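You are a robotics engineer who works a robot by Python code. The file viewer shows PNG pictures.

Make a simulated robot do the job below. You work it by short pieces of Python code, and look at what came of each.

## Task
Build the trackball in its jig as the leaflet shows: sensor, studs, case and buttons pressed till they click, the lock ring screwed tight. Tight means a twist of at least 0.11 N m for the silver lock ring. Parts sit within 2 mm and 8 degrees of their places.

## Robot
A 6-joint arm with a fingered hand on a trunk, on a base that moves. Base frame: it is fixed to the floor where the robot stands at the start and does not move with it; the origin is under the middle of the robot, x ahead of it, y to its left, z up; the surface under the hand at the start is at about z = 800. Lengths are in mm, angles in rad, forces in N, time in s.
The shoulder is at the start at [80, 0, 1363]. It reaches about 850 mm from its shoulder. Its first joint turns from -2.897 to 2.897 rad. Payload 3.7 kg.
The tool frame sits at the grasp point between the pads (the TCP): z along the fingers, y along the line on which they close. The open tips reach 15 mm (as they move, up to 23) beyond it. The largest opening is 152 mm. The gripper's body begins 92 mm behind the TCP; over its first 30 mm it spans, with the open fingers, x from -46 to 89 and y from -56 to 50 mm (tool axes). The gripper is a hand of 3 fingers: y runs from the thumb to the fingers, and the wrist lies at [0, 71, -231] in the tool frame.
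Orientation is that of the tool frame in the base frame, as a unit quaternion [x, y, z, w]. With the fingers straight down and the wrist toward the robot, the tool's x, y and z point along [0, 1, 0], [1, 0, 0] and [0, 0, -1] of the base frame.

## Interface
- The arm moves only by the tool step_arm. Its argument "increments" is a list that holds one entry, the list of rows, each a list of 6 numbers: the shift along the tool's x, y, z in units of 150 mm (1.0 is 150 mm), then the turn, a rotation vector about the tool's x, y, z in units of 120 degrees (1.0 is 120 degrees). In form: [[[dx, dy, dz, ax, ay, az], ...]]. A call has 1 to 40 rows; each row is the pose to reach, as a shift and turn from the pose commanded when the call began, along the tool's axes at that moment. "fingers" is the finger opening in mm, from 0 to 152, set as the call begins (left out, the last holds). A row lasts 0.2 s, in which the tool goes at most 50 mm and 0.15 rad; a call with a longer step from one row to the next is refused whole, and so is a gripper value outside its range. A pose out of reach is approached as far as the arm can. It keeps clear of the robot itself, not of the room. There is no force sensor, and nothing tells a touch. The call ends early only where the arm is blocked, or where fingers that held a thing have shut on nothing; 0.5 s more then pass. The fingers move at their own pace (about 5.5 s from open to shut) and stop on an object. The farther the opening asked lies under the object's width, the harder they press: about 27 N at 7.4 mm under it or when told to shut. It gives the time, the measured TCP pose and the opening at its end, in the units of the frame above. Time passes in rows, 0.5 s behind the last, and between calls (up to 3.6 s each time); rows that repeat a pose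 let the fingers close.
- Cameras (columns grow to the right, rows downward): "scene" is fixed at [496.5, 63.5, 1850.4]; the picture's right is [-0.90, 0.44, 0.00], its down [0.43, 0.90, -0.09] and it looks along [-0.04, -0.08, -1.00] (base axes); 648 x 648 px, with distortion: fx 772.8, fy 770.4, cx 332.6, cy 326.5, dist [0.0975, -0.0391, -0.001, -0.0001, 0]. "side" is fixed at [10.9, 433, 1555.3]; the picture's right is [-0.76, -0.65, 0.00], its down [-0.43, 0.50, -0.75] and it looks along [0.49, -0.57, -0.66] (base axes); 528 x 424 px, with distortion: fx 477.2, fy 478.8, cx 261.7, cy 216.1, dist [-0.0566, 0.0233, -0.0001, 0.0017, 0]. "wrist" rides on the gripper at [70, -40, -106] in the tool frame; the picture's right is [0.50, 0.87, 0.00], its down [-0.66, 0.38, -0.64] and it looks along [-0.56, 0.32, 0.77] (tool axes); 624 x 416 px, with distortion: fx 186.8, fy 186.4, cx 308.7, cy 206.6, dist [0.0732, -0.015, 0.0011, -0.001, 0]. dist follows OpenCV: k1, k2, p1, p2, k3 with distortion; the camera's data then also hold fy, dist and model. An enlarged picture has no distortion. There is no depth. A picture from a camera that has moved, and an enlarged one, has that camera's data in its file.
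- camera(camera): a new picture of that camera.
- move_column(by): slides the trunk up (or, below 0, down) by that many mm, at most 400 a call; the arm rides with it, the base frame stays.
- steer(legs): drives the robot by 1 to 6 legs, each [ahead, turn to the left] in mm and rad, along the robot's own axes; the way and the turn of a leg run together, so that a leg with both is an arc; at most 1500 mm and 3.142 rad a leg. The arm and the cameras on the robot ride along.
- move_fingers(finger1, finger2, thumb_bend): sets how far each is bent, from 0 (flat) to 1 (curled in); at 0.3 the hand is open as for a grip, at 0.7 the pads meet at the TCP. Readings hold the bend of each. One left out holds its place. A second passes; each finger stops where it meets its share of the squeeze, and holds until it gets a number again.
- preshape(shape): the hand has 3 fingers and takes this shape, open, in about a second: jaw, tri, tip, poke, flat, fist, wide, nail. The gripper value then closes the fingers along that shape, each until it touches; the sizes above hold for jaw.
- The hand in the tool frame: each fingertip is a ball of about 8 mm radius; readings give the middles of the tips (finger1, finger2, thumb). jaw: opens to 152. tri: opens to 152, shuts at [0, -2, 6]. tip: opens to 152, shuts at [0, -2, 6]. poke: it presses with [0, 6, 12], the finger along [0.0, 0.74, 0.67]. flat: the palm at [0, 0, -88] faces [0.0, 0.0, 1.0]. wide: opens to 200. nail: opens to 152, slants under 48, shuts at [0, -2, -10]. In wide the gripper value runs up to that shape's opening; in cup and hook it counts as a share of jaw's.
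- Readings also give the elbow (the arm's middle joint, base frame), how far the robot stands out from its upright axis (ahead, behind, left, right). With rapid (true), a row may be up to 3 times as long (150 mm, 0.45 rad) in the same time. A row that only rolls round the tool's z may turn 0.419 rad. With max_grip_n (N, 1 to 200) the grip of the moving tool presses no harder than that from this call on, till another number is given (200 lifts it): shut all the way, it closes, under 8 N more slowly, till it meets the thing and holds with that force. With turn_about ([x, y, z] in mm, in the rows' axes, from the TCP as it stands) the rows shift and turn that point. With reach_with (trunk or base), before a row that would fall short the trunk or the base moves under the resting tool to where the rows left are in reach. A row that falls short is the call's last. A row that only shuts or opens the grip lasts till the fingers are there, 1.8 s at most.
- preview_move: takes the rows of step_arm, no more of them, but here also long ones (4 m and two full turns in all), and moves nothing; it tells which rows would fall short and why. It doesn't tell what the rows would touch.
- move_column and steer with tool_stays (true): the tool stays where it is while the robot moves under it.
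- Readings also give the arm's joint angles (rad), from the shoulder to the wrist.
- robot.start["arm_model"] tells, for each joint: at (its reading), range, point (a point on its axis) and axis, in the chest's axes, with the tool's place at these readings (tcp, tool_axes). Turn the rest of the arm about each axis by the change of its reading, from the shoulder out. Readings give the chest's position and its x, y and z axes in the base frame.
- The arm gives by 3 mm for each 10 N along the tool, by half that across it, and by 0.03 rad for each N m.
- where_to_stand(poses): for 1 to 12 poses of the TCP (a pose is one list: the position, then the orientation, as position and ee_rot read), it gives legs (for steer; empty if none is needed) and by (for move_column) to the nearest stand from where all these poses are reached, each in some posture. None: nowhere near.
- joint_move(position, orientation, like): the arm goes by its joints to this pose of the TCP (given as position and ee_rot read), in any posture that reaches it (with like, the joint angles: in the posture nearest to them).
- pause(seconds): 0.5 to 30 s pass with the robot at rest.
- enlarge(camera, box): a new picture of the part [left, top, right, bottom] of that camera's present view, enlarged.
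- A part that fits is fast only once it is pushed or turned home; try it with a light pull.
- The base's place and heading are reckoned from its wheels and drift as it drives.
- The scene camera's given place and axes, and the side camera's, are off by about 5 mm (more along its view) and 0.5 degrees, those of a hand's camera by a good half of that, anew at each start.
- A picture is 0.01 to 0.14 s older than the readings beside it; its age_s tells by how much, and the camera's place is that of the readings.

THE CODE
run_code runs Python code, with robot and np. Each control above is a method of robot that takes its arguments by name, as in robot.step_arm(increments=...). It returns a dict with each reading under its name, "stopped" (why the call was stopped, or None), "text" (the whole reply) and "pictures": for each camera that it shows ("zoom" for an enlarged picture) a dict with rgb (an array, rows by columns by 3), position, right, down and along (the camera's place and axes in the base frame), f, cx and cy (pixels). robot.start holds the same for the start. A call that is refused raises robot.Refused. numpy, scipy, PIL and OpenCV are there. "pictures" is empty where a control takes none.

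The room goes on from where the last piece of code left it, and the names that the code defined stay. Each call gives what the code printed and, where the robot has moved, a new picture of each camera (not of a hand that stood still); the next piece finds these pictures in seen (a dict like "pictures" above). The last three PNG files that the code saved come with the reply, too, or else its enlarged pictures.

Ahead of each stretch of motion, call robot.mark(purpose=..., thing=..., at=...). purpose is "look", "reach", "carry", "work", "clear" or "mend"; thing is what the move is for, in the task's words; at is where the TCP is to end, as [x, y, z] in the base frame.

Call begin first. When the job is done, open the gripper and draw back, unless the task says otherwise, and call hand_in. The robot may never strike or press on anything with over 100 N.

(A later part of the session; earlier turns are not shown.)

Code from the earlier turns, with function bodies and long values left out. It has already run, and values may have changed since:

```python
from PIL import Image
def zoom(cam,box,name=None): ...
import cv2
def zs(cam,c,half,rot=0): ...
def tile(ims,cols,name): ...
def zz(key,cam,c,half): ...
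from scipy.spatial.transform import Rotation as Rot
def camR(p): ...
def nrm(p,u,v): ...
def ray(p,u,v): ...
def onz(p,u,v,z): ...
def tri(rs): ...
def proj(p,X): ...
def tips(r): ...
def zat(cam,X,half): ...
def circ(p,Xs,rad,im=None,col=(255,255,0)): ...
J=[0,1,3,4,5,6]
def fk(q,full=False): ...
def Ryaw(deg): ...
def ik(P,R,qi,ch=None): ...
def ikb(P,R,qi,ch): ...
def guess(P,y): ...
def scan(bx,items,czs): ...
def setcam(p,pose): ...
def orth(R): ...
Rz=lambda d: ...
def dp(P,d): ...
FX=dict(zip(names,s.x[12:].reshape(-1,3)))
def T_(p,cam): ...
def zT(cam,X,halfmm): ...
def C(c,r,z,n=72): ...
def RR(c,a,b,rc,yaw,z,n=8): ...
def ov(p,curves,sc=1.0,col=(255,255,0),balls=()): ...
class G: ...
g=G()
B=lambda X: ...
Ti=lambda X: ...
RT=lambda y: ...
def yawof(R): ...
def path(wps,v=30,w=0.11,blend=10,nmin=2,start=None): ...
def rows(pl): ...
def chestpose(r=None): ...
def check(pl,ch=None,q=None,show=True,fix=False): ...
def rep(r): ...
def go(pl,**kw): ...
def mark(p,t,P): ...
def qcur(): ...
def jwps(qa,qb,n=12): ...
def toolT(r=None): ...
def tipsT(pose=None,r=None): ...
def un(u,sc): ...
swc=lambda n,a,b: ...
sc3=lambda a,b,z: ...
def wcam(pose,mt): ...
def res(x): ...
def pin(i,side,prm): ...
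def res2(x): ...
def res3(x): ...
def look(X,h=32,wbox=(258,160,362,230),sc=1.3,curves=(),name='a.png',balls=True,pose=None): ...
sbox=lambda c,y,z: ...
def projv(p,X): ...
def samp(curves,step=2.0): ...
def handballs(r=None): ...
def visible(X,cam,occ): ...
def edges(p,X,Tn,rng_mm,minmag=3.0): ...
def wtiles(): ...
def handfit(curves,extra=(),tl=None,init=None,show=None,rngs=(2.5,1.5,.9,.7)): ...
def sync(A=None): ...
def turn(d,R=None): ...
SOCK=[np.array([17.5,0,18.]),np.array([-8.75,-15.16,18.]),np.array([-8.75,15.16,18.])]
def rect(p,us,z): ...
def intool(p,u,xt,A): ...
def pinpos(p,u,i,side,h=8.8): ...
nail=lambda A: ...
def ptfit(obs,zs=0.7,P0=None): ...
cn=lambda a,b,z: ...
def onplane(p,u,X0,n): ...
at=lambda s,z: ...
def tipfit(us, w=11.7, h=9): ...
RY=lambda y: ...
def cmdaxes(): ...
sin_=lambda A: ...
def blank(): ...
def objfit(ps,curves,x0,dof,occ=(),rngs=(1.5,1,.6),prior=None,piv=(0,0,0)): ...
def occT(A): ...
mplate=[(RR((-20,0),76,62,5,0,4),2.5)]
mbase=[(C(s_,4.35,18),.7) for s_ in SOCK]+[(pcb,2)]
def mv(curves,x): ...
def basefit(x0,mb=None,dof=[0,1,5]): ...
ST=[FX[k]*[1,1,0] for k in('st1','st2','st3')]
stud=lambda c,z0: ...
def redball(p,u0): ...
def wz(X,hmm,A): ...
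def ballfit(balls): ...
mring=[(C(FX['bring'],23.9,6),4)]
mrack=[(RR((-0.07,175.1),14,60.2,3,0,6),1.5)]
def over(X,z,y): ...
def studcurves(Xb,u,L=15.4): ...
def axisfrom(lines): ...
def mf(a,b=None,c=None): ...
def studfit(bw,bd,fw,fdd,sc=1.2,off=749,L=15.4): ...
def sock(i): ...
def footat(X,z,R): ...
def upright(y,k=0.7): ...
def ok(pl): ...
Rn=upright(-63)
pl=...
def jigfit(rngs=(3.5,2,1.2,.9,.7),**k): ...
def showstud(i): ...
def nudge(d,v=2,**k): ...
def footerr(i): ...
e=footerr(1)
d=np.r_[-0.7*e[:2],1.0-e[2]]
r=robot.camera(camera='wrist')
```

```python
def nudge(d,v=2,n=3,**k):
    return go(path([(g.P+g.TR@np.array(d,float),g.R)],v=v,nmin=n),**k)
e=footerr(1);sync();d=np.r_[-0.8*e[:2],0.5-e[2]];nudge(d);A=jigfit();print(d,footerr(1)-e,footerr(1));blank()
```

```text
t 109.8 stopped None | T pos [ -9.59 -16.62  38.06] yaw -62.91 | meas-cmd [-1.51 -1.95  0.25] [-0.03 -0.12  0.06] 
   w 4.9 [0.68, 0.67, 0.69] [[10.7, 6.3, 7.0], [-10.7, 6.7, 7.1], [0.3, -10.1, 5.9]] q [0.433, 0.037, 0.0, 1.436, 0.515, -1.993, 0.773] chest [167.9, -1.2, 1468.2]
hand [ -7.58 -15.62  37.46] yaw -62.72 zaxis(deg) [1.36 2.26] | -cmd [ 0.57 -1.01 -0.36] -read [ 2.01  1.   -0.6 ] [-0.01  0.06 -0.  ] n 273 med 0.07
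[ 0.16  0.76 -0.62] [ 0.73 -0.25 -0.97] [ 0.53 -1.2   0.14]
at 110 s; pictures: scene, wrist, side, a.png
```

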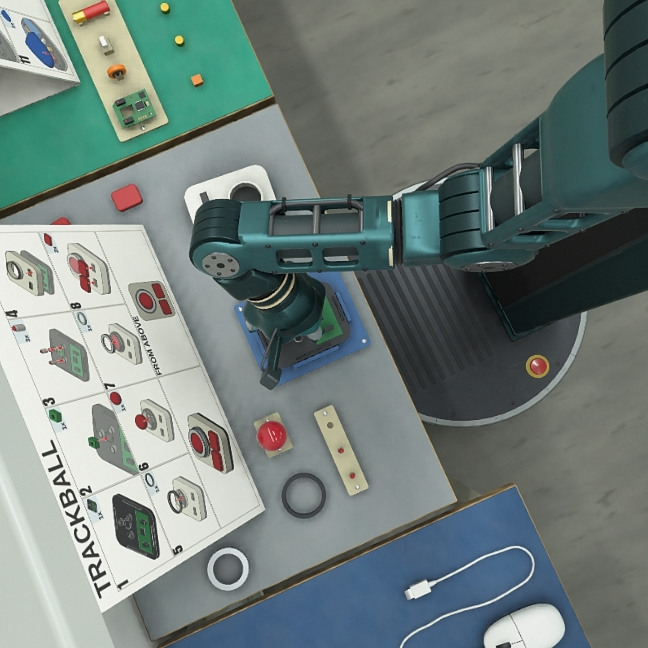

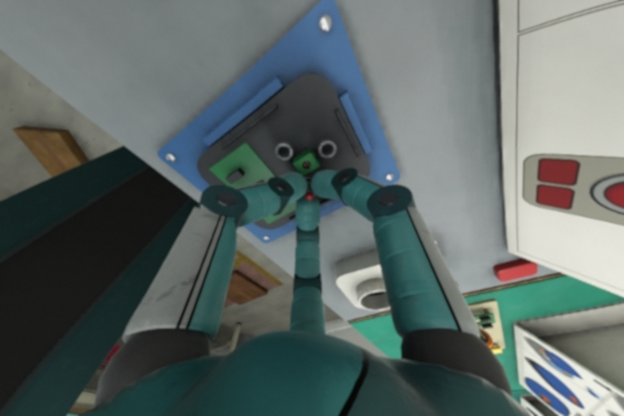

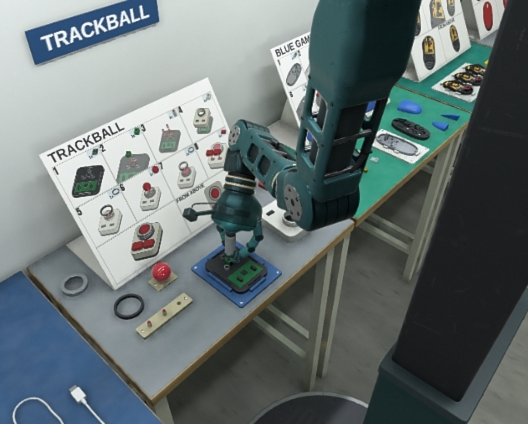

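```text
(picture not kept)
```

```python
prev=None
for P,R,r_ in g.log[5:]:
    q=np.array(r_['joint angles']);Ac=Rz(np.degrees(0.0028))
    qc,e,m=ik(Ac.T@(P-[168.2,-0.6,1467.4]),Ac.T@R,q,np.zeros(3))
    if prev is not None:print(r_['time'],'dq',np.round((qc-prev)[J]*1000).astype(int),'err',np.round((q-qc)[J]*1000).astype(int),r_['chest position'][:2])
    prev=qc
blank()
```

```text
23.7 dq [ -2  15 -47  10  28 -20] err [-2 -2  4 -2  3  2] [167.5, -0.6]
26.2 dq [-5 -1 -7  1  9 -1] err [-5 -7 18 -5  1 10] [167.2, -0.3]
28.7 dq [-15   4  26 -15 -16  35] err [-7 -4  2  0 12  2] [167.5, -0.6]
31.6 dq [  0  10 -50  14  32 -28] err [-6 -5  6 -2  6  3] [167.4, -0.5]
34.3 dq [ 15  -9  15   3 -13 -10] err [-7 -6  7 -2  7  5] [168.3, -0.5]
36.3 dq [-29  25 -41  -3  30  16] err [-6 -2  1 -1 10  3] [168.3, -0.5]
41.2 dq [-29  22 -26  -8  20  24] err [-5 -2  3 -1  6  3] [168.3, -0.5]
43.1 dq [ 118  -69  279   61 -507 -324] err [-6 -7 10  3  9  2] [168.5, -0.5]
49.1 dq [ -39  188 -294  -53 -278 -513] err [  5 -10  16   7  -1  -4] [168.3, -0.4]
56.3 dq [ -237   322  -694  -773   -24 -1369] err [-6 -6 11  0 -7  0] [168.3, -0.3]
57.6 dq [   8   46 -122   -3   76    4] err [ -7 -11  29  -1 -20   0] [167.2, -0.4]
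59.9 dq [ 0 -4 11  0 -7 -1] err [ -5  -5  16   1 -11  -1] [167.6, -0.4]
64.9 dq [ 171 -431  769  840  279 1607] err [-3  2 -1  0 -4 -3] [169.0, -1.6]
67.4 dq [-179 -305  392   -2   48  193] err [-2  2 -5  1 -3 -8] [169.0, -1.6]
68.5 dq [-2 -3 -5  1 11  1] err [-3 -1  3  0 -4 -2] [169.1, -1.6]
69.6 dq [ 2  3 -9  1  3 -5] err [-2 -1  4 -1 -7 -1] [169.0, -1.5]
70.9 dq [ -1   2 -17   2  12  -9] err [-1  0  6  1 -8 -2] [168.8, -1.6]
72.3 dq [ -2  -9  65  -6 -41  38] err [-4 -1  3  0 -1  0] [169.1, -1.6]
75.6 dq [ -1  10 -66   6  43 -36] err [ -3  -4  43  -1 -28  17] [164.9, 0.1]
77.1 dq [  1  -9  59  -6 -39  32] err [-2  3 -2 -1 -4 -2] [166.9, -1.2]
79.7 dq [  0   7 -50   5  33 -29] err [-3  1  4 -1 -4 -1] [166.7, -1.2]
81.8 dq [ 1  2 -1  0 -1 -1] err [-4 -1  5 -1 -3  0] [167.3, -0.6]
83.1 dq [ 0 -2 13 -1 -8  7] err [-4 -1 -1  1 -1 -4] [167.8, -0.7]
83.8 dq [  0   2 -12   1   7  -6] err [-4 -3  6  0 -2 -1] [167.6, -0.6]
87.3 dq [-524   94  -79   -4 -127 -128] err [-6 -6  6 -1  1  1] [167.6, -0.8]
88.3 dq [  4  12 -53   2  29 -30] err [-4 -4  9 -1 -4  1] [169.3, -0.9]
89.7 dq [-2 -1 -1  0  3  0] err [-4 -6  8 -1 -3  1] [169.1, -0.6]
91.1 dq [0 0 0 0 0 0] err [-4 -4 10 -1 -3  0] [169.1, -1.0]
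92.6 dq [-15 -76  82  -8 239 300] err [-5 -1  2 -4  0  0] [169.2, -1.0]
94.3 dq [0 0 0 0 0 0] err [-5 -2  2 -4  0 -2] [169.1, -1.0]
95.8 dq [-19   1  -3  -2  14  14] err [-7 -4  8 -5 -1  2] [169.1, -1.3]
98.5 dq [ 17  -2  -1   3  -9 -16] err [-8 -5  9 -1 -1 -2] [167.3, 0.9]
99.1 dq [ 3  2 -6  1  2 -6] err [-7 -6 13  0 -3  1] [167.6, 0.9]
101.1 dq [ 1 -2  8 -1 -5  3] err [-3 -7 13 -3 -5 -2] [167.8, 0.8]
103.8 dq [-16   7  -9  -2  11  12] err [-6 -7 15 -5 -6  2] [167.3, 0.4]
105.1 dq [  0 -14  92 -16 -60  52] err [-12  -7   8  -5   2   2] [167.8, 0.9]
107.8 dq [  560   156  -176  -156  -711 -1022] err [-7 -8 12  2 -1 -1] [167.8, 1.0]
108.9 dq [ 3 -1 -8 -3  6 -7] err [-2 -9 13  0 -2 -2] [168.1, -1.2]
109.8 dq [-2  0 -2  1  3  1] err [ 0 -5  6 -3 -1 -7] [167.9, -1.2]
at 110 s; pictures: a.png
```

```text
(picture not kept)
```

```python
e=footerr(1);sync();d=np.r_[-0.7*e[:2],0.1];nudge(d);A=jigfit();print(d,footerr(1)-e,footerr(1));blank()
```

```text
t 110.5 stopped None | T pos [ -8.46 -16.5   37.7 ] yaw -62.91 | meas-cmd [-0.57 -1.71  0.15] [-0.03 -0.12  0.06] 
   w 4.9 [0.68, 0.67, 0.69] [[10.7, 6.3, 7.0], [-10.7, 6.7, 7.1], [0.3, -10.1, 5.9]] q [0.429, 0.033, 0.0, 1.443, 0.518, -1.993, 0.778] chest [168.0, -1.2, 1468.2]
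hand [ -8.2  -14.38  38.07] yaw -62.72 zaxis(deg) [1.34 2.28] | -cmd [-0.25  0.4   0.51] -read [0.26 2.12 0.36] [ 0.01  0.07 -0.01] n 274 med 0.08
[-0.37  0.84  0.1 ] [-0.62  1.25  0.61] [-0.09  0.04  0.75]
at 111 s; pictures: scene, wrist, side, a.png
```

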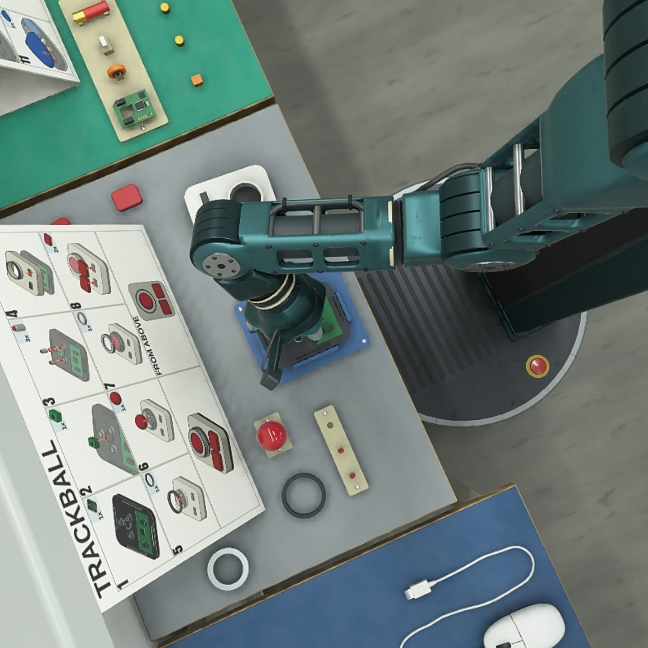

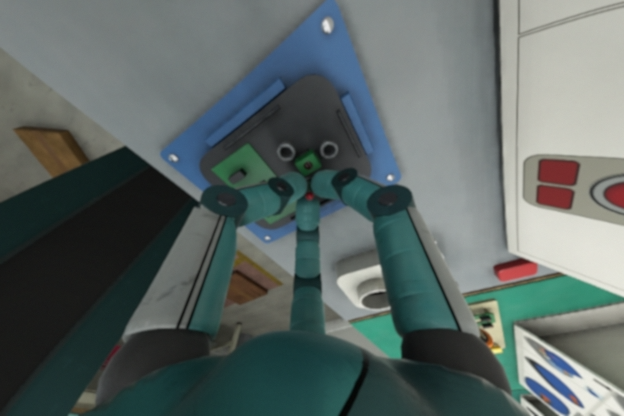

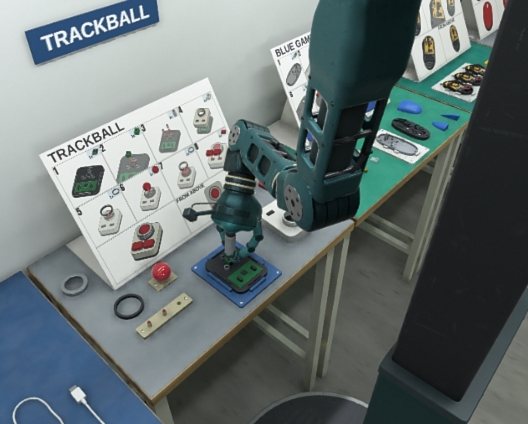

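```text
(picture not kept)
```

```python
sync();nudge([0,0.2,-5.0],v=2);A=jigfit();showstud(1)
```

```text
t 111.8 stopped None | T pos [ -9.6  -16.44  34.11] yaw -62.91 | meas-cmd [-1.48 -2.21  1.05] [-0.03 -0.12  0.06] 
   w 4.9 [0.68, 0.67, 0.69] [[10.7, 6.3, 7.0], [-10.7, 6.7, 7.1], [0.3, -10.1, 5.9]] q [0.429, 0.038, 0.0, 1.415, 0.513, -1.974, 0.768] chest [168.0, -1.2, 1468.2]
hand [ -7.8  -14.5   32.63] yaw -62.74 zaxis(deg) [1.32 2.29] | -cmd [ 0.4  -0.32 -0.44] -read [ 1.79  1.94 -1.48] [ 0.02  0.09 -0.03] n 269 med 0.08
foot-socket [ 0.3  -0.08 -4.68] ball-socket [ 0.44  0.19 10.49]
at 112 s; pictures: scene, wrist, side, a.png
```

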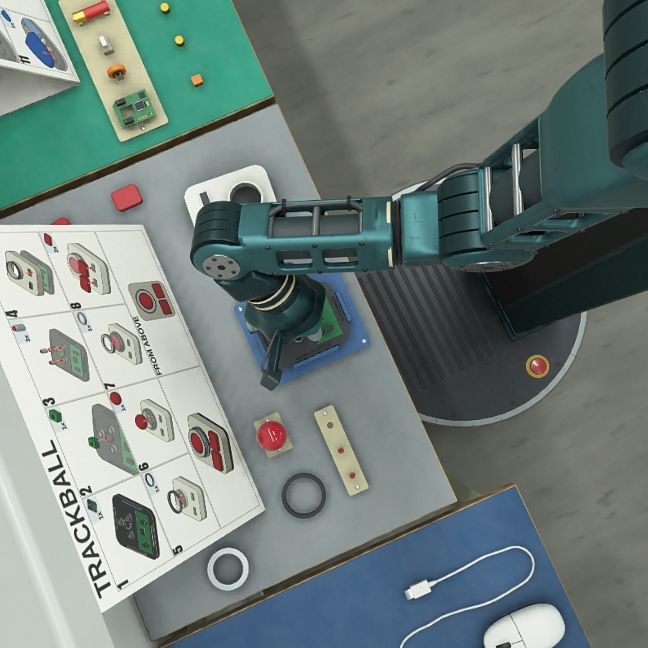

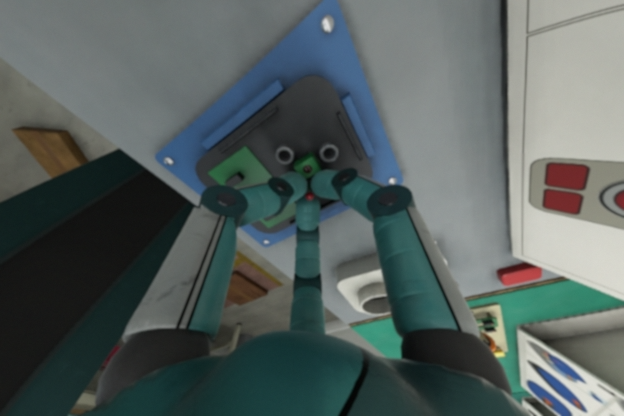

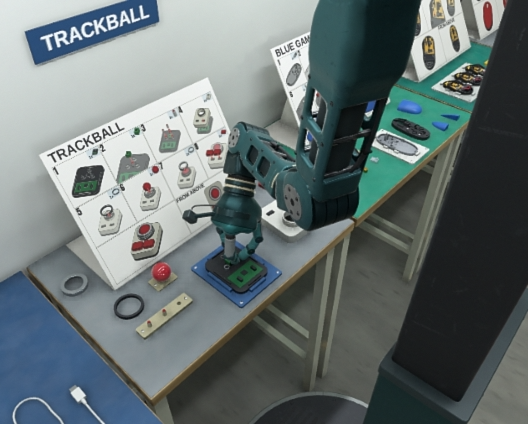

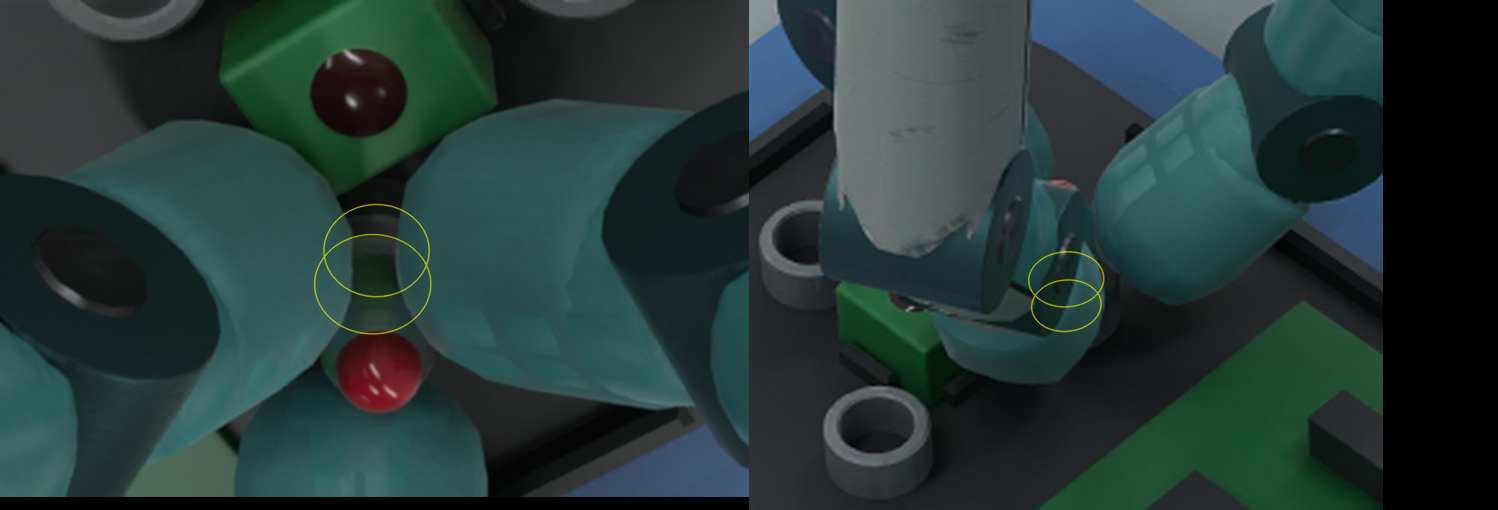

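```python
print(tri([ray(g.w,*un((379,370),1.2)),ray(g.d,*un((1062-749,206),1.2))])[0]-sock(1))
def headpos(i,name='b.png'):
    A=g.A;X=sock(i)+[0,0,10];w=wz(X,10,A);d=zT('side',X,14)
    tile([ov(p,[C(sock(i),6,18)],balls=[(sock(i)+[0,0,9.7],2.9)]) for p in(w,d)],2,name)
    try:
        o,dd=ray(w,*redball(w,proj(w,X)[0]));Y,e=tri([(o,dd),(X,np.array([0,0,1.]))]);print('head z (wrist)',Y[2],'off',2*e[0])
    except Exception as ex:print(ex)
mark('work','stud',over(sock(1),42,-69))
pl=[(g.P,g.R)]+path([(over(sock(1),47,-69),RT(-69))],v=6)
r=go(ok(pl),fingers=15,max_grip_n=20)
A=jigfit();headpos(1)
```

```text
[ 0.43 -0.27 11.45]
t 113.3 stopped None | T pos [ -9.17 -17.13  47.81] yaw -68.79 | meas-cmd [-1.4  -1.3   0.81] [-0.19 -0.26  0.21] 
   w 13.8 [0.66, 0.66, 0.66] [[14.0, 8.6, 7.1], [-12.2, 8.0, 6.9], [1.0, -15.6, 5.8]] q [0.412, 0.017, 0.0, 1.504, 0.538, -1.979, 0.923] chest [168.0, -1.2, 1468.2]
hand [ -8.25 -15.07  46.97] yaw -68.57 zaxis(deg) [ 0.02 -0.13] | -cmd [-0.43  0.7  -0.03] -read [ 0.92  2.05 -0.84] [0.05 0.25 0.01] n 287 med 0.07
head z (wrist) 30.42929378048446 off 0.11255931358332566
at 113 s; pictures: scene, wrist, side, b.png
```

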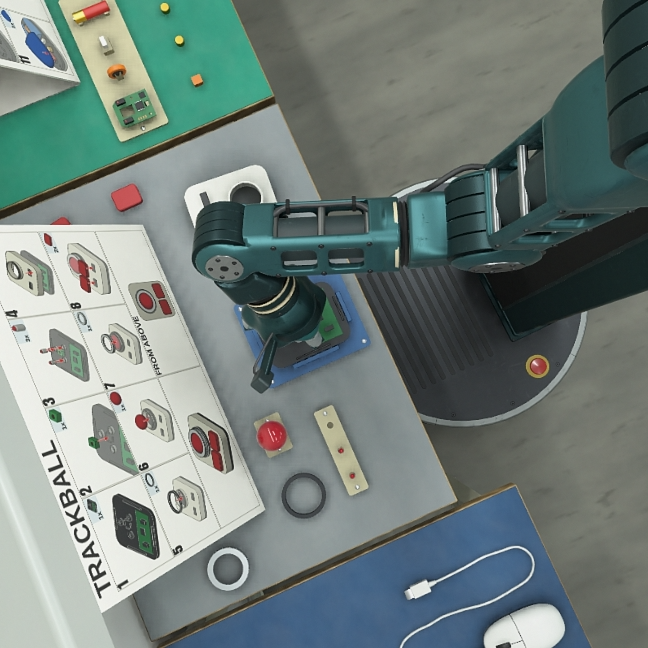

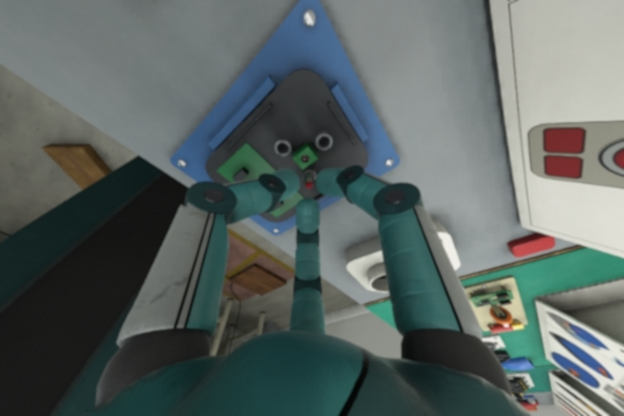

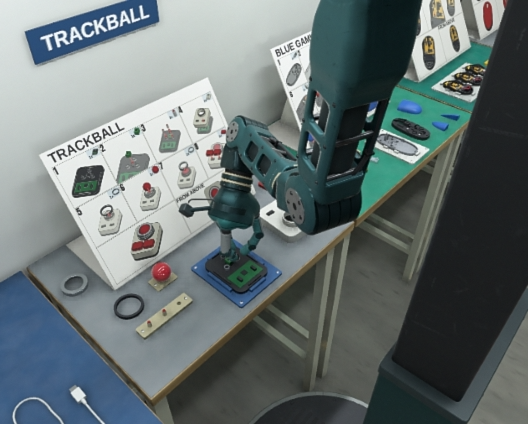

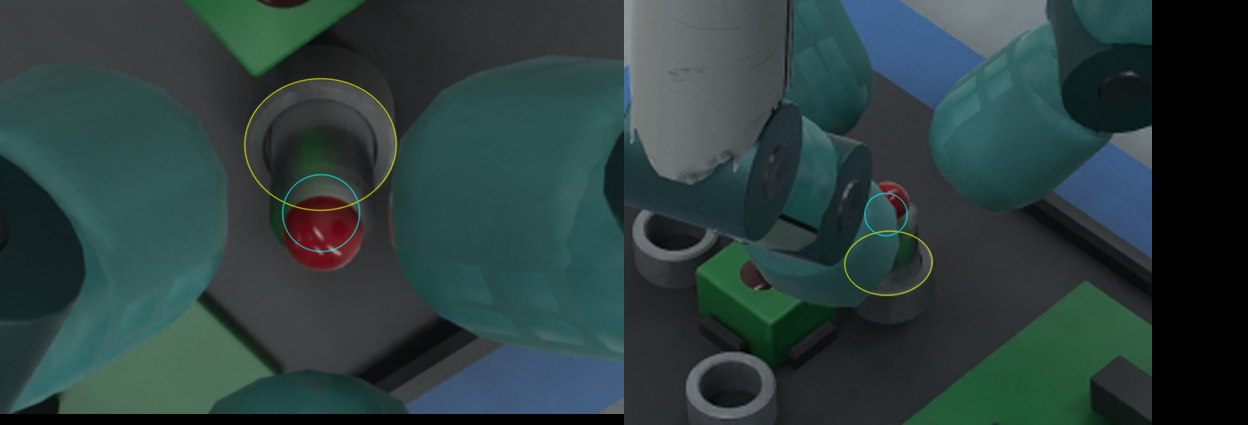

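```python
g.To=g.To-g.TR@np.array([-0.3,0.5,0])
t0=(over(sock(1),47,-69),RT(-69))
pl=[t0]*2+path([(over(sock(1),33.5,-69),RT(-69))],v=2.5,start=t0)
r=go(pl,fingers=0,max_grip_n=200)
A=jigfit(init=Ti(g.P)+[0,0,9],rngs=(4,2.5,1.2,.9,.7))
r=go(path([t0],v=5))
r=go([t0],fingers=15)
g.bx=basefit(g.bx,[mbase[0],mbase[2],mbase[3]])
A=jigfit();headpos(1)
```

```text
t 115.8 stopped None | T pos [ -9.94 -17.44  41.91] yaw -68.67 | meas-cmd [-2.18 -1.59  8.41] [-0.06 -0.36  0.33] 
   w 0.2 [0.71, 0.71, 0.7] [[5.5, 3.6, 5.3], [-4.6, 3.6, 4.8], [0.1, -6.0, 6.6]] q [0.414, 0.028, 0.0, 1.466, 0.531, -1.955, 0.902] chest [165.3, 0.3, 1468.1]
hand [ -7.53 -15.96  40.76] yaw -68.43 zaxis(deg) [ 0.25 -0.06] | -cmd [ 0.3  -0.18  7.26] -read [ 2.41  1.49 -1.16] [-0.02  0.11  0.05] n 262 med 0.06
t 117.3 stopped None | T pos [ -8.38 -16.39  48.71] yaw -68.79 | meas-cmd [-0.58 -0.59  1.71] [-0.11 -0.02  0.21] 
   w 0.2 [0.7, 0.7, 0.7] [[6.0, 4.0, 7.7], [-5.7, 4.3, 7.2], [-0.7, -6.6, 6.6]] q [0.414, 0.019, 0.0, 1.504, 0.538, -1.981, 0.922] chest [167.5, -0.2, 1467.7]
t 118.4 stopped None | T pos [ -8.27 -16.58  48.71] yaw -68.79 | meas-cmd [-0.48 -0.79  1.71] [-0.11 -0.02  0.21] 
   w 16.5 [0.66, 0.66, 0.66] [[14.1, 7.4, 6.4], [-14.3, 8.0, 5.5], [-0.6, -15.8, 5.9]] q [0.414, 0.019, 0.0, 1.503, 0.538, -1.981, 0.922] chest [167.6, -0.3, 1467.7]
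fit [ 0.54 -0.32  0.    0.    0.   -0.03] n [61, 144, 42] med 0.18
hand [ -7.46 -15.75  47.1 ] yaw -68.54 zaxis(deg) [-0.08 -0.13] | -cmd [0.36 0.02 0.1 ] -read [ 0.81  0.83 -1.61] [-0.02  0.1   0.05] n 291 med 0.06
head z (wrist) 28.83864919905681 off 0.07473156566487864
at 118 s; pictures: scene, wrist, side, b.png
```

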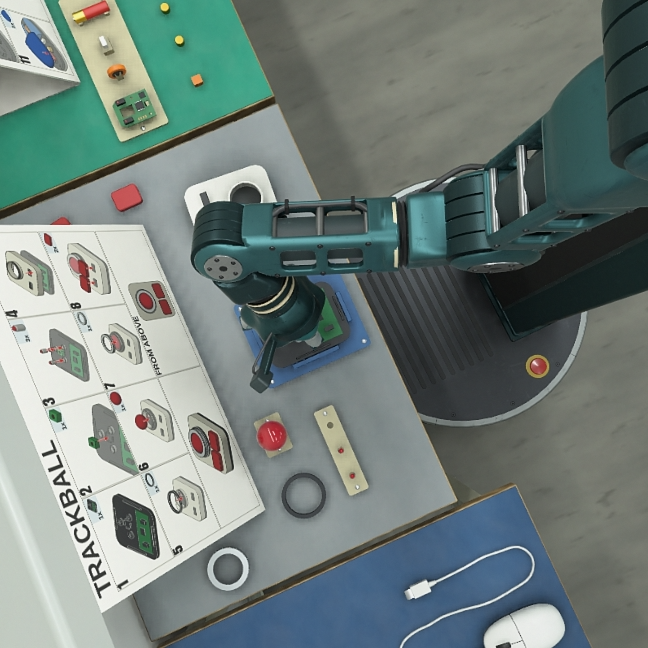

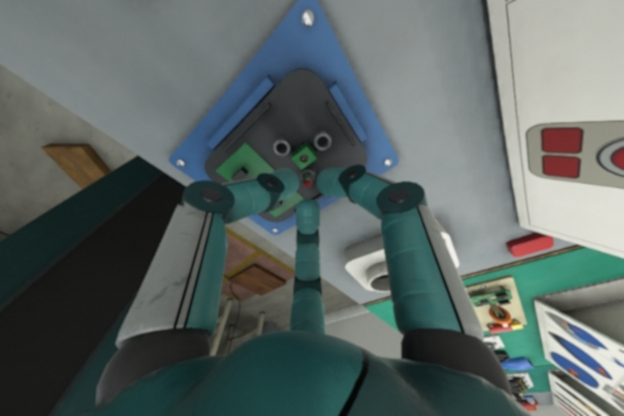

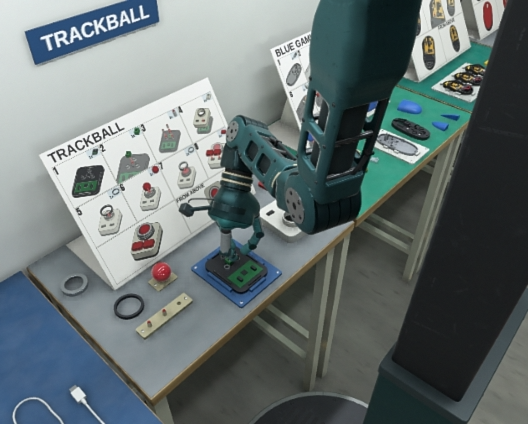

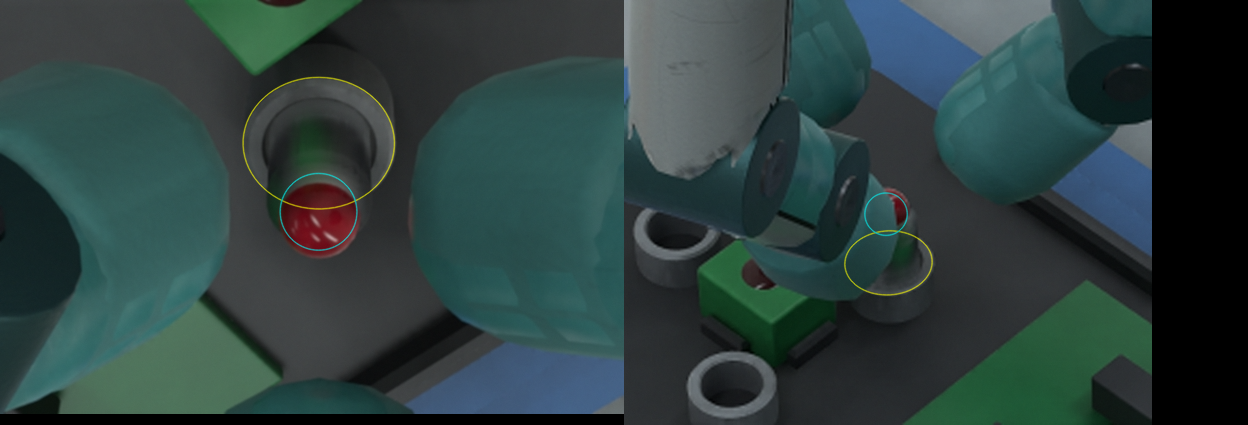

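```python
def pulltest(X,dz=2.8,h=40):
    da=zT('side',X,h);r=nudge([0,0,dz],v=1.5);db=zT('side',X,h)
    a=cv2.cvtColor(da['rgb'],cv2.COLOR_RGB2GRAY);b=cv2.cvtColor(db['rgb'],cv2.COLOR_RGB2GRAY)
    f=lambda x:np.clip(x*1.6,0,255).astype(np.uint8)
    tile([ov(db,[],1.2),Image.fromarray(cv2.resize(np.dstack([f(a),f(b),f(b)]),None,fx=1.2,fy=1.2))],2,'a.png')
r=go(path([(over(sock(1),33.0,-66),RT(-66))],v=6),max_grip_n=10)
mf(0.692,0.692,0.688)
pulltest([0,0,18])
```

```text
t 119.6 stopped None | T pos [ -8.91 -18.31  32.91] yaw -66.0 | meas-cmd [-1.22 -2.47 -0.09] [-0.09 -0.13  0.  ] 
   w 15.8 [0.66, 0.66, 0.66] [[13.8, 8.4, 6.9], [-14.3, 8.0, 5.5], [-0.6, -15.8, 5.9]] q [0.408, 0.037, 0.0, 1.426, 0.508, -1.95, 0.85] chest [167.6, -0.3, 1467.7]
mf None [0.68, 0.69, 0.68] r [11.08 10.42 12.9 ] z [6.6 5.8 5.5] w 5.7
t 122.1 stopped None | T pos [ -8.64 -17.4   35.51] yaw -66.0 | meas-cmd [-0.92 -1.57 -0.29] [-0.07 -0.25  0.  ] 
   w 4.5 [0.69, 0.69, 0.67] [[8.8, 4.7, 6.8], [-9.2, 4.9, 5.8], [-0.1, -12.9, 5.5]] q [0.41, 0.035, 0.0, 1.443, 0.51, -1.962, 0.857] chest [167.7, -0.4, 1467.7]
at 122 s; pictures: scene, wrist, side, a.png
```

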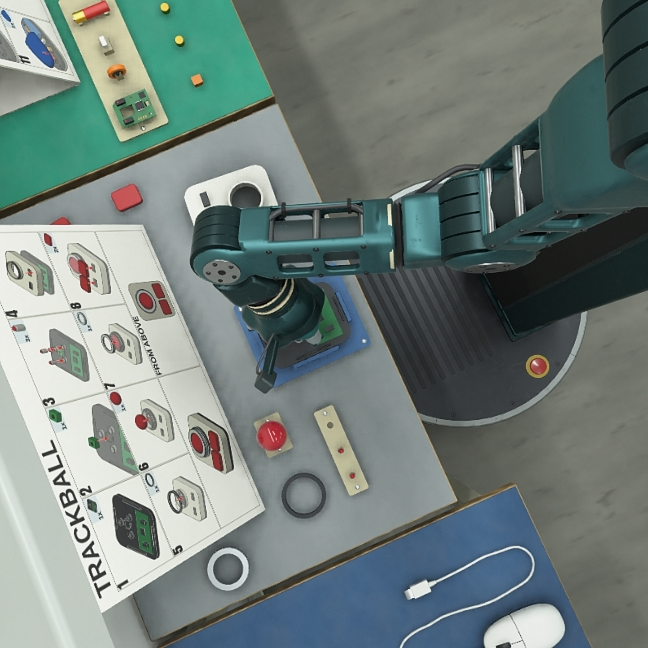

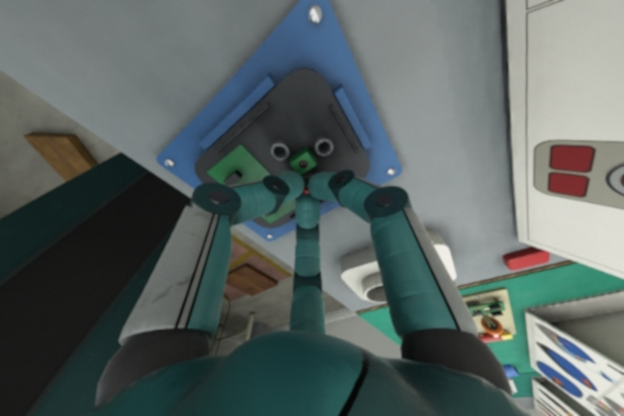

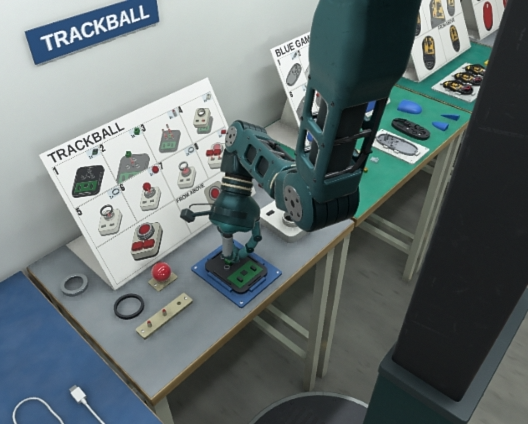

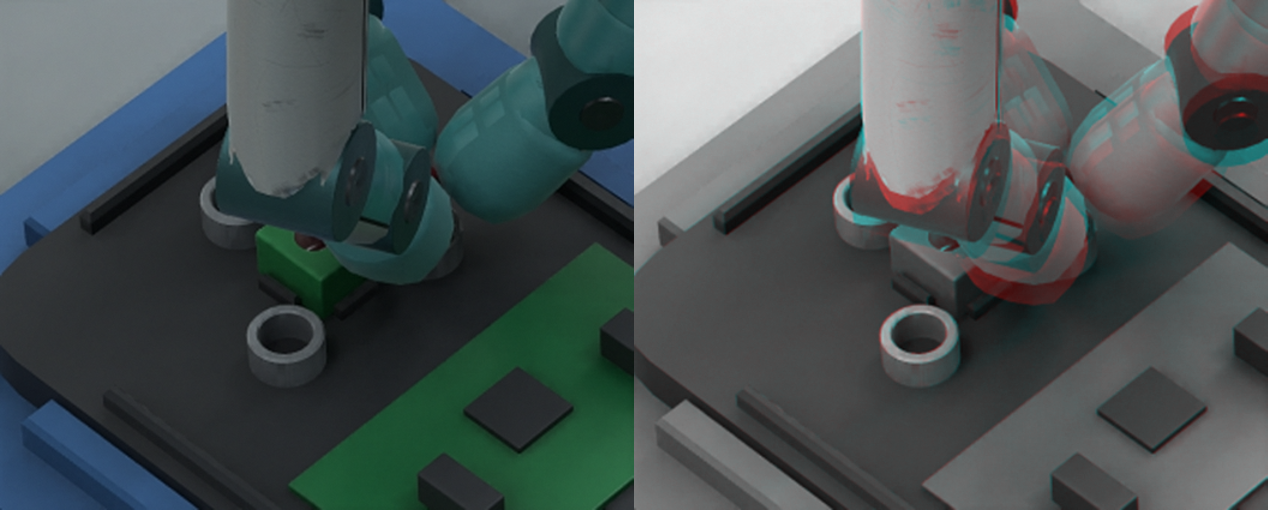

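```python
g.bx=basefit(g.bx,[mbase[0],mbase[2],mbase[3]]);A=jigfit()
w=wz(sock(1)+[0,0,10],10,A);ov(w,[C(sock(1),6,18)],1.3,balls=[(sock(1)+[0,0,10.8],2.9)]).save('a.png')
```

```text
fit [0.33 0.4  0.   0.   0.   0.03] n [61, 144, 45] med 0.14
hand [ -7.45 -16.55  36.09] yaw -65.85 zaxis(deg) [-0.01 -0.09] | -cmd [ 0.33 -0.75  0.29] -read [1.2  0.85 0.57] [-0.03  0.26 -0.05] n 266 med 0.06
at 122 s; pictures: a.png
```

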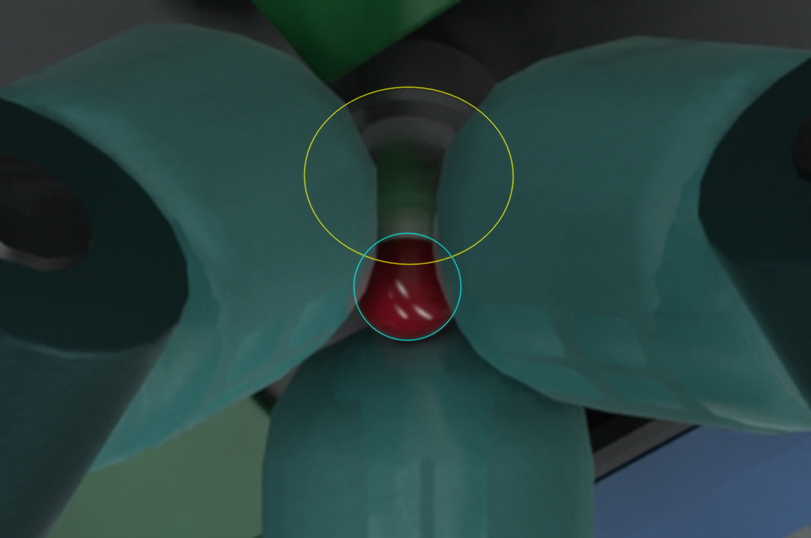

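```python
GS_=np.array([-0.5,0.8,0]);YP=-95
def overs(X,z,y=YP): return B(np.array([X[0],X[1],z])-Ryaw(y)@GS_)
OFFJ=g.To.copy()
mark('reach','stud',overs(ST[1],22))
Pup=g.P+[0,0,14]
g.To=OFFJ+g.TR@np.array([0.8,-0.3,0])
pl=path([(Pup,RT(-72)),(overs(ST[1],50),RT(YP)),(overs(ST[1],27),RT(YP))],v=24,blend=4)
r=go(ok([(g.P,g.R)]+pl),fingers=19)
def rackfit(ks):
    A=ballfit([(FX[k],3) for k in ks]+[(FX['ball'],20)])
    return handfit(mrack+mplate+mring,init=A[1],rngs=(1.2,.9,.7))
A=rackfit(('st2','st3'));sync()
r=go(path([(overs(ST[1],22.2),g.R)],v=3))
A=rackfit(('st2','st3'));print('stud in tool',A[0].T@(ST[1]-A[1]))
look(ST[1]+[0,0,15],curves=stud(ST[1],0)[1:],pose=(A[1],A[0]),balls=False,h=20,wbox=(278,168,340,209),sc=.9)
```

```text
t 125.3 stopped None | T pos [ -1.86 174.51  27.11] yaw -94.78 | meas-cmd [-2.4  -1.25  0.11] [-0.21  0.24  0.22] 
   w 19.8 [0.65, 0.65, 0.65] [[15.0, 8.9, 5.3], [-14.7, 8.6, 5.9], [0.3, -18.2, 5.9]] q [-0.251, -0.063, 0.0, 1.517, 0.681, -1.248, 1.787] chest [167.7, -0.3, 1467.7]
hand [  0.49 175.59  26.56] -cmd [-0.01 -0.26 -0.44] res [-0.12 -0.29  0.1   0.45  0.02 -0.17]
hand [  0.75 175.92  26.63] yaw -94.6 zaxis(deg) [-0.28 -0.29] | -cmd [ 0.25  0.07 -0.37] -read [ 2.61  1.41 -0.49] [-0.07  0.05 -0.02] n 198 med 0.07
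t 126.2 stopped None | T pos [  0.68 174.97  23.04] yaw -94.78 | meas-cmd [ 0.15 -0.89  0.84] [-0.09  0.35  0.22] 
   w 19.8 [0.65, 0.65, 0.65] [[15.0, 8.9, 5.3], [-14.7, 8.6, 5.9], [0.3, -18.2, 5.9]] q [-0.25, -0.056, 0.0, 1.492, 0.686, -1.234, 1.775] chest [167.7, -0.2, 1467.7]
Traceback (most recent call last):
  File "code84", line 15, in <module>
    A=rackfit(('st2','st3'));print('stud in tool',A[0].T@(ST[1]-A[1]))
  File "code84", line 11, in rackfit
    A=ballfit([(FX[k],3) for k in ks]+[(FX['ball'],20)])
  File "code58", line 16, in ballfit
    p=wz(X,r*1.7+8,A0);o.append((p,X,redball(p,proj(p,X)[0])))
                                     ~~~~~~~^^^^^^^^^^^^^^^^
  File "code58", line 6, in redball
    c=min(cs,key=lambda c:np.linalg.norm(c.mean(0)-u0))
ValueError: min() iterable argument is empty
at 126 s; pictures: scene, wrist, side, 481_zoom.png, 483_zoom.png, 484_zoom.png
```

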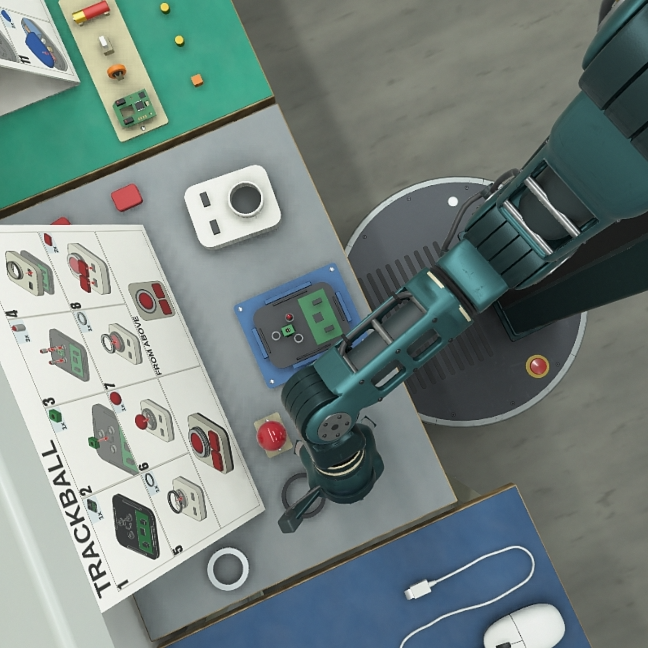

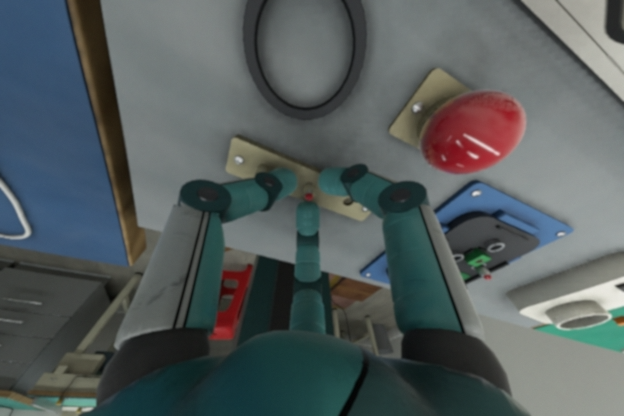

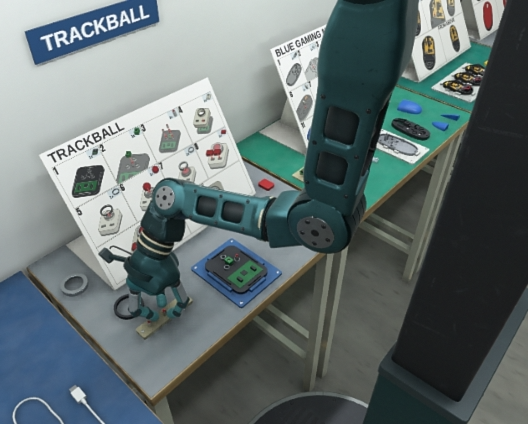

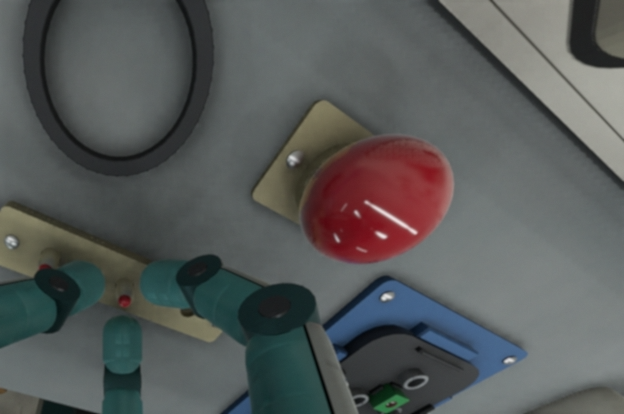

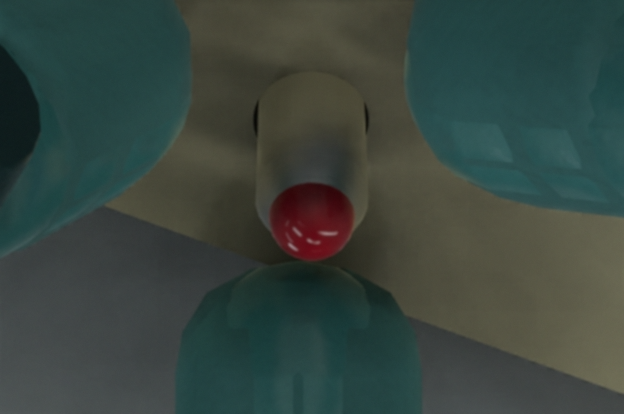

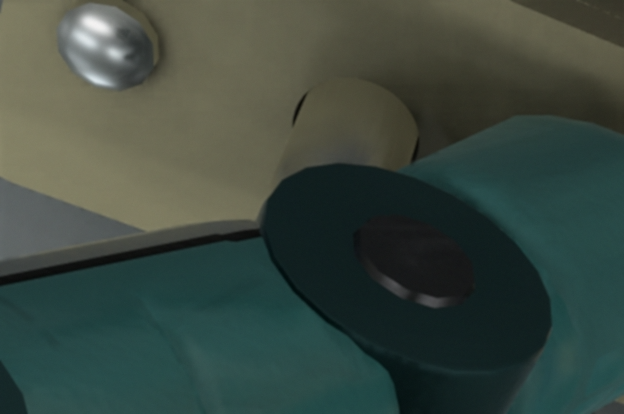

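```python
A=rackfit(('st2',));print('stud in tool',A[0].T@(ST[1]+[0,0,16]-A[1]))
ps=[zT('side',[0,0,18],30),zT('side',[-47,0,14],48),zT('scene',[-20,0,14],60)]
g.bx=objfit(ps,[mbase[0],mbase[2],mbase[3]],g.bx,[0,1,5]);blank()
```

```text
hand [  1.88 176.3   22.28] -cmd [1.38 0.45 0.08] res [ 0.02  0.07 -0.02 -0.08]
hand [  1.86 176.23  22.49] yaw -94.6 zaxis(deg) [-0.34 -0.22] | -cmd [1.36 0.38 0.29] -read [ 1.18  1.27 -0.55] [-0.11 -0.   -0.01] n 192 med 0.07
stud in tool [-1.8   1.26  6.51]
fit [0.31 0.26 0.   0.   0.   0.09] n [100, 183, 183] med 0.12
at 126 s; pictures: a.png
```

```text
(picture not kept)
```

```python
sync();nudge([-1.0,-0.3,-0.3],n=2,max_grip_n=8)
A=rackfit(('st2',));e=A[0].T@(ST[1]+[0,0,16]-A[1]);print('stud in tool',e)
if np.linalg.norm((e-GS_)[:2])<1.0:
    mf(0.684,0.684,0.689)
    A=handfit(mrack+mplate+mring,init=A[1],rngs=(1.5,.9,.7))
look(ST[1]+[0,0,15],curves=stud(ST[1],0)[1:],pose=(A[1],A[0]),balls=False,h=20,wbox=(278,168,340,209),sc=1.2)
```

```text
t 127.0 stopped None | T pos [ -1.22 174.33  23.53] yaw -94.78 | meas-cmd [-2.14 -1.53  1.34] [-0.1   0.24  0.22] 
   w 19.8 [0.65, 0.65, 0.65] [[15.0, 8.9, 5.3], [-14.7, 8.6, 5.9], [0.3, -18.2, 5.9]] q [-0.251, -0.063, 0.0, 1.497, 0.686, -1.232, 1.773] chest [167.6, -0.3, 1467.7]
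hand [ -0.21 175.77  21.83] -cmd [-1.06 -0.17 -0.36] res [ 0.04  0.07 -0.04 -0.07]
hand [ -0.2 175.7  22.1] yaw -94.62 zaxis(deg) [-0.24 -0.19] | -cmd [-1.06 -0.24 -0.09] -read [ 1.02  1.37 -1.43] [-0.08  0.   -0.03] n 194 med 0.05
stud in tool [0.2  0.57 6.1 ]
mf None [0.68, 0.68, 0.68] r [12.31 12.85 11.7 ] z [6.4 6.8 5.8] w 6.6
hand [ -0.18 175.68  22.17] yaw -94.64 zaxis(deg) [-0.21 -0.15] | -cmd [-1.04 -0.26 -0.02] -read [ 1.14  1.35 -1.27] [-0.04 -0.02 -0.06] n 193 med 0.07
at 128 s; pictures: scene, wrist, side, a.png
```

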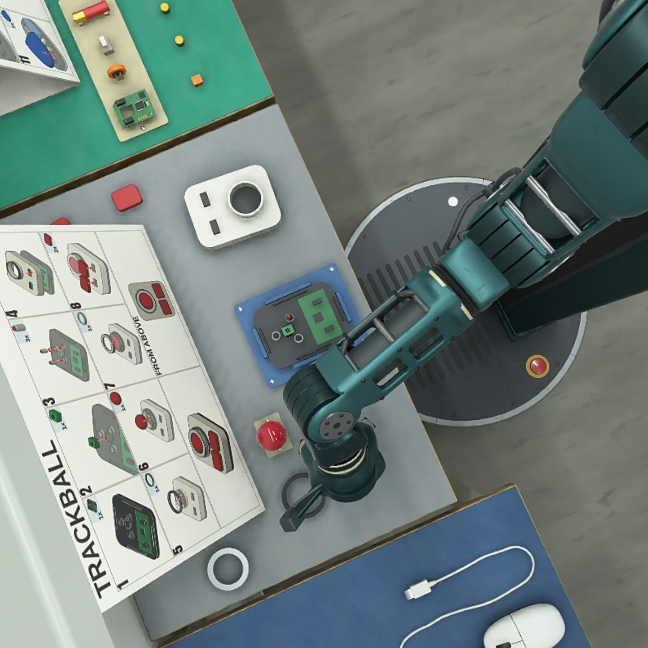

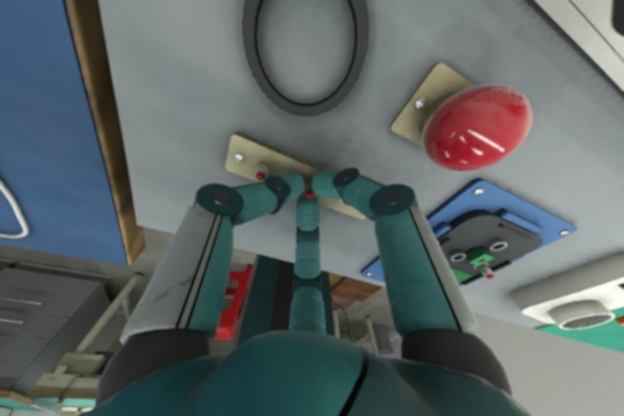

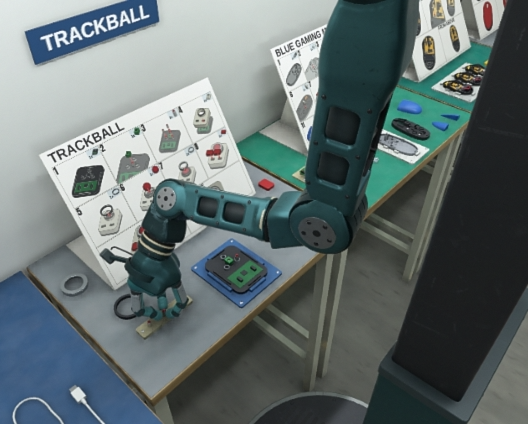

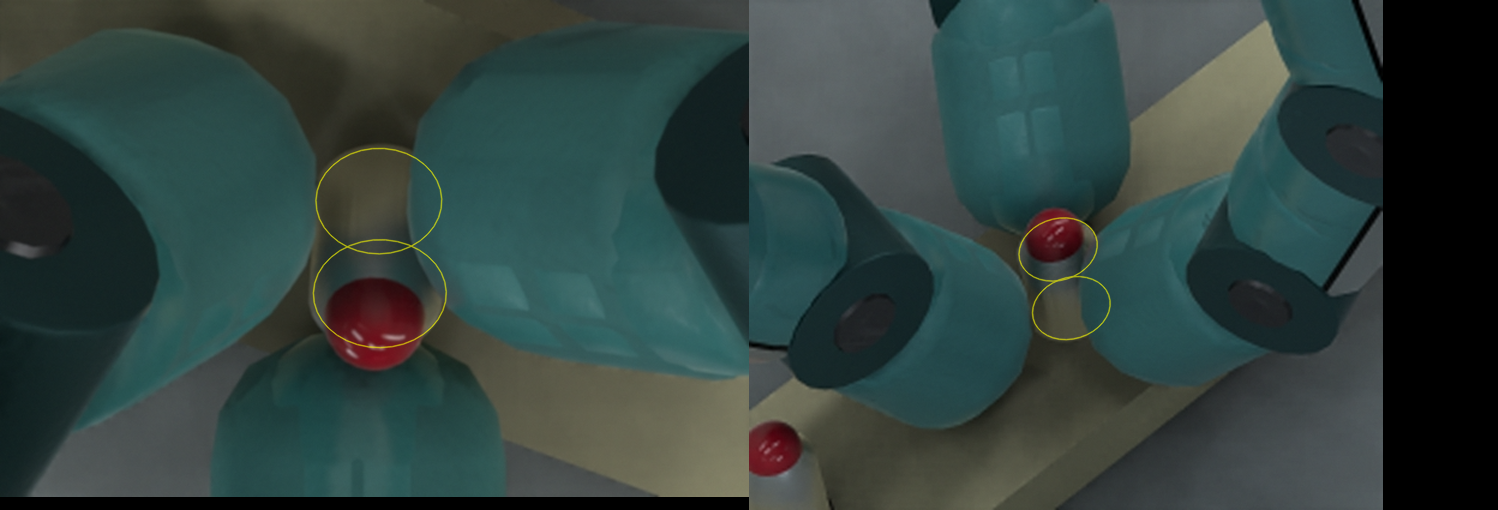

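```python
w0=zoom('wrist',[278,168,340,209])
mf(0.689,0.689,0.693)
A=handfit(mrack+mplate+mring,init=A[1],rngs=(1.5,.9,.7))
look(ST[1]+[0,0,15],curves=stud(ST[1],0)[1:],pose=(A[1],A[0]),balls=False,h=20,wbox=(278,168,340,209),sc=1.2)
ov(w0,[],1.2).crop((200,100,560,400)).save('b.png')
```

```text
mf None [0.68, 0.68, 0.69] r [12.31 12.85 10.42] z [6.4 6.8 7.3] w 5.3
hand [  0.02 175.54  22.5 ] yaw -94.7 zaxis(deg) [-0.18 -0.04] | -cmd [-0.84 -0.4   0.31] -read [ 1.34  1.21 -0.93] [ 0.07 -0.05 -0.12] n 194 med 0.09
at 129 s; pictures: scene, wrist, side, a.png, b.png
```

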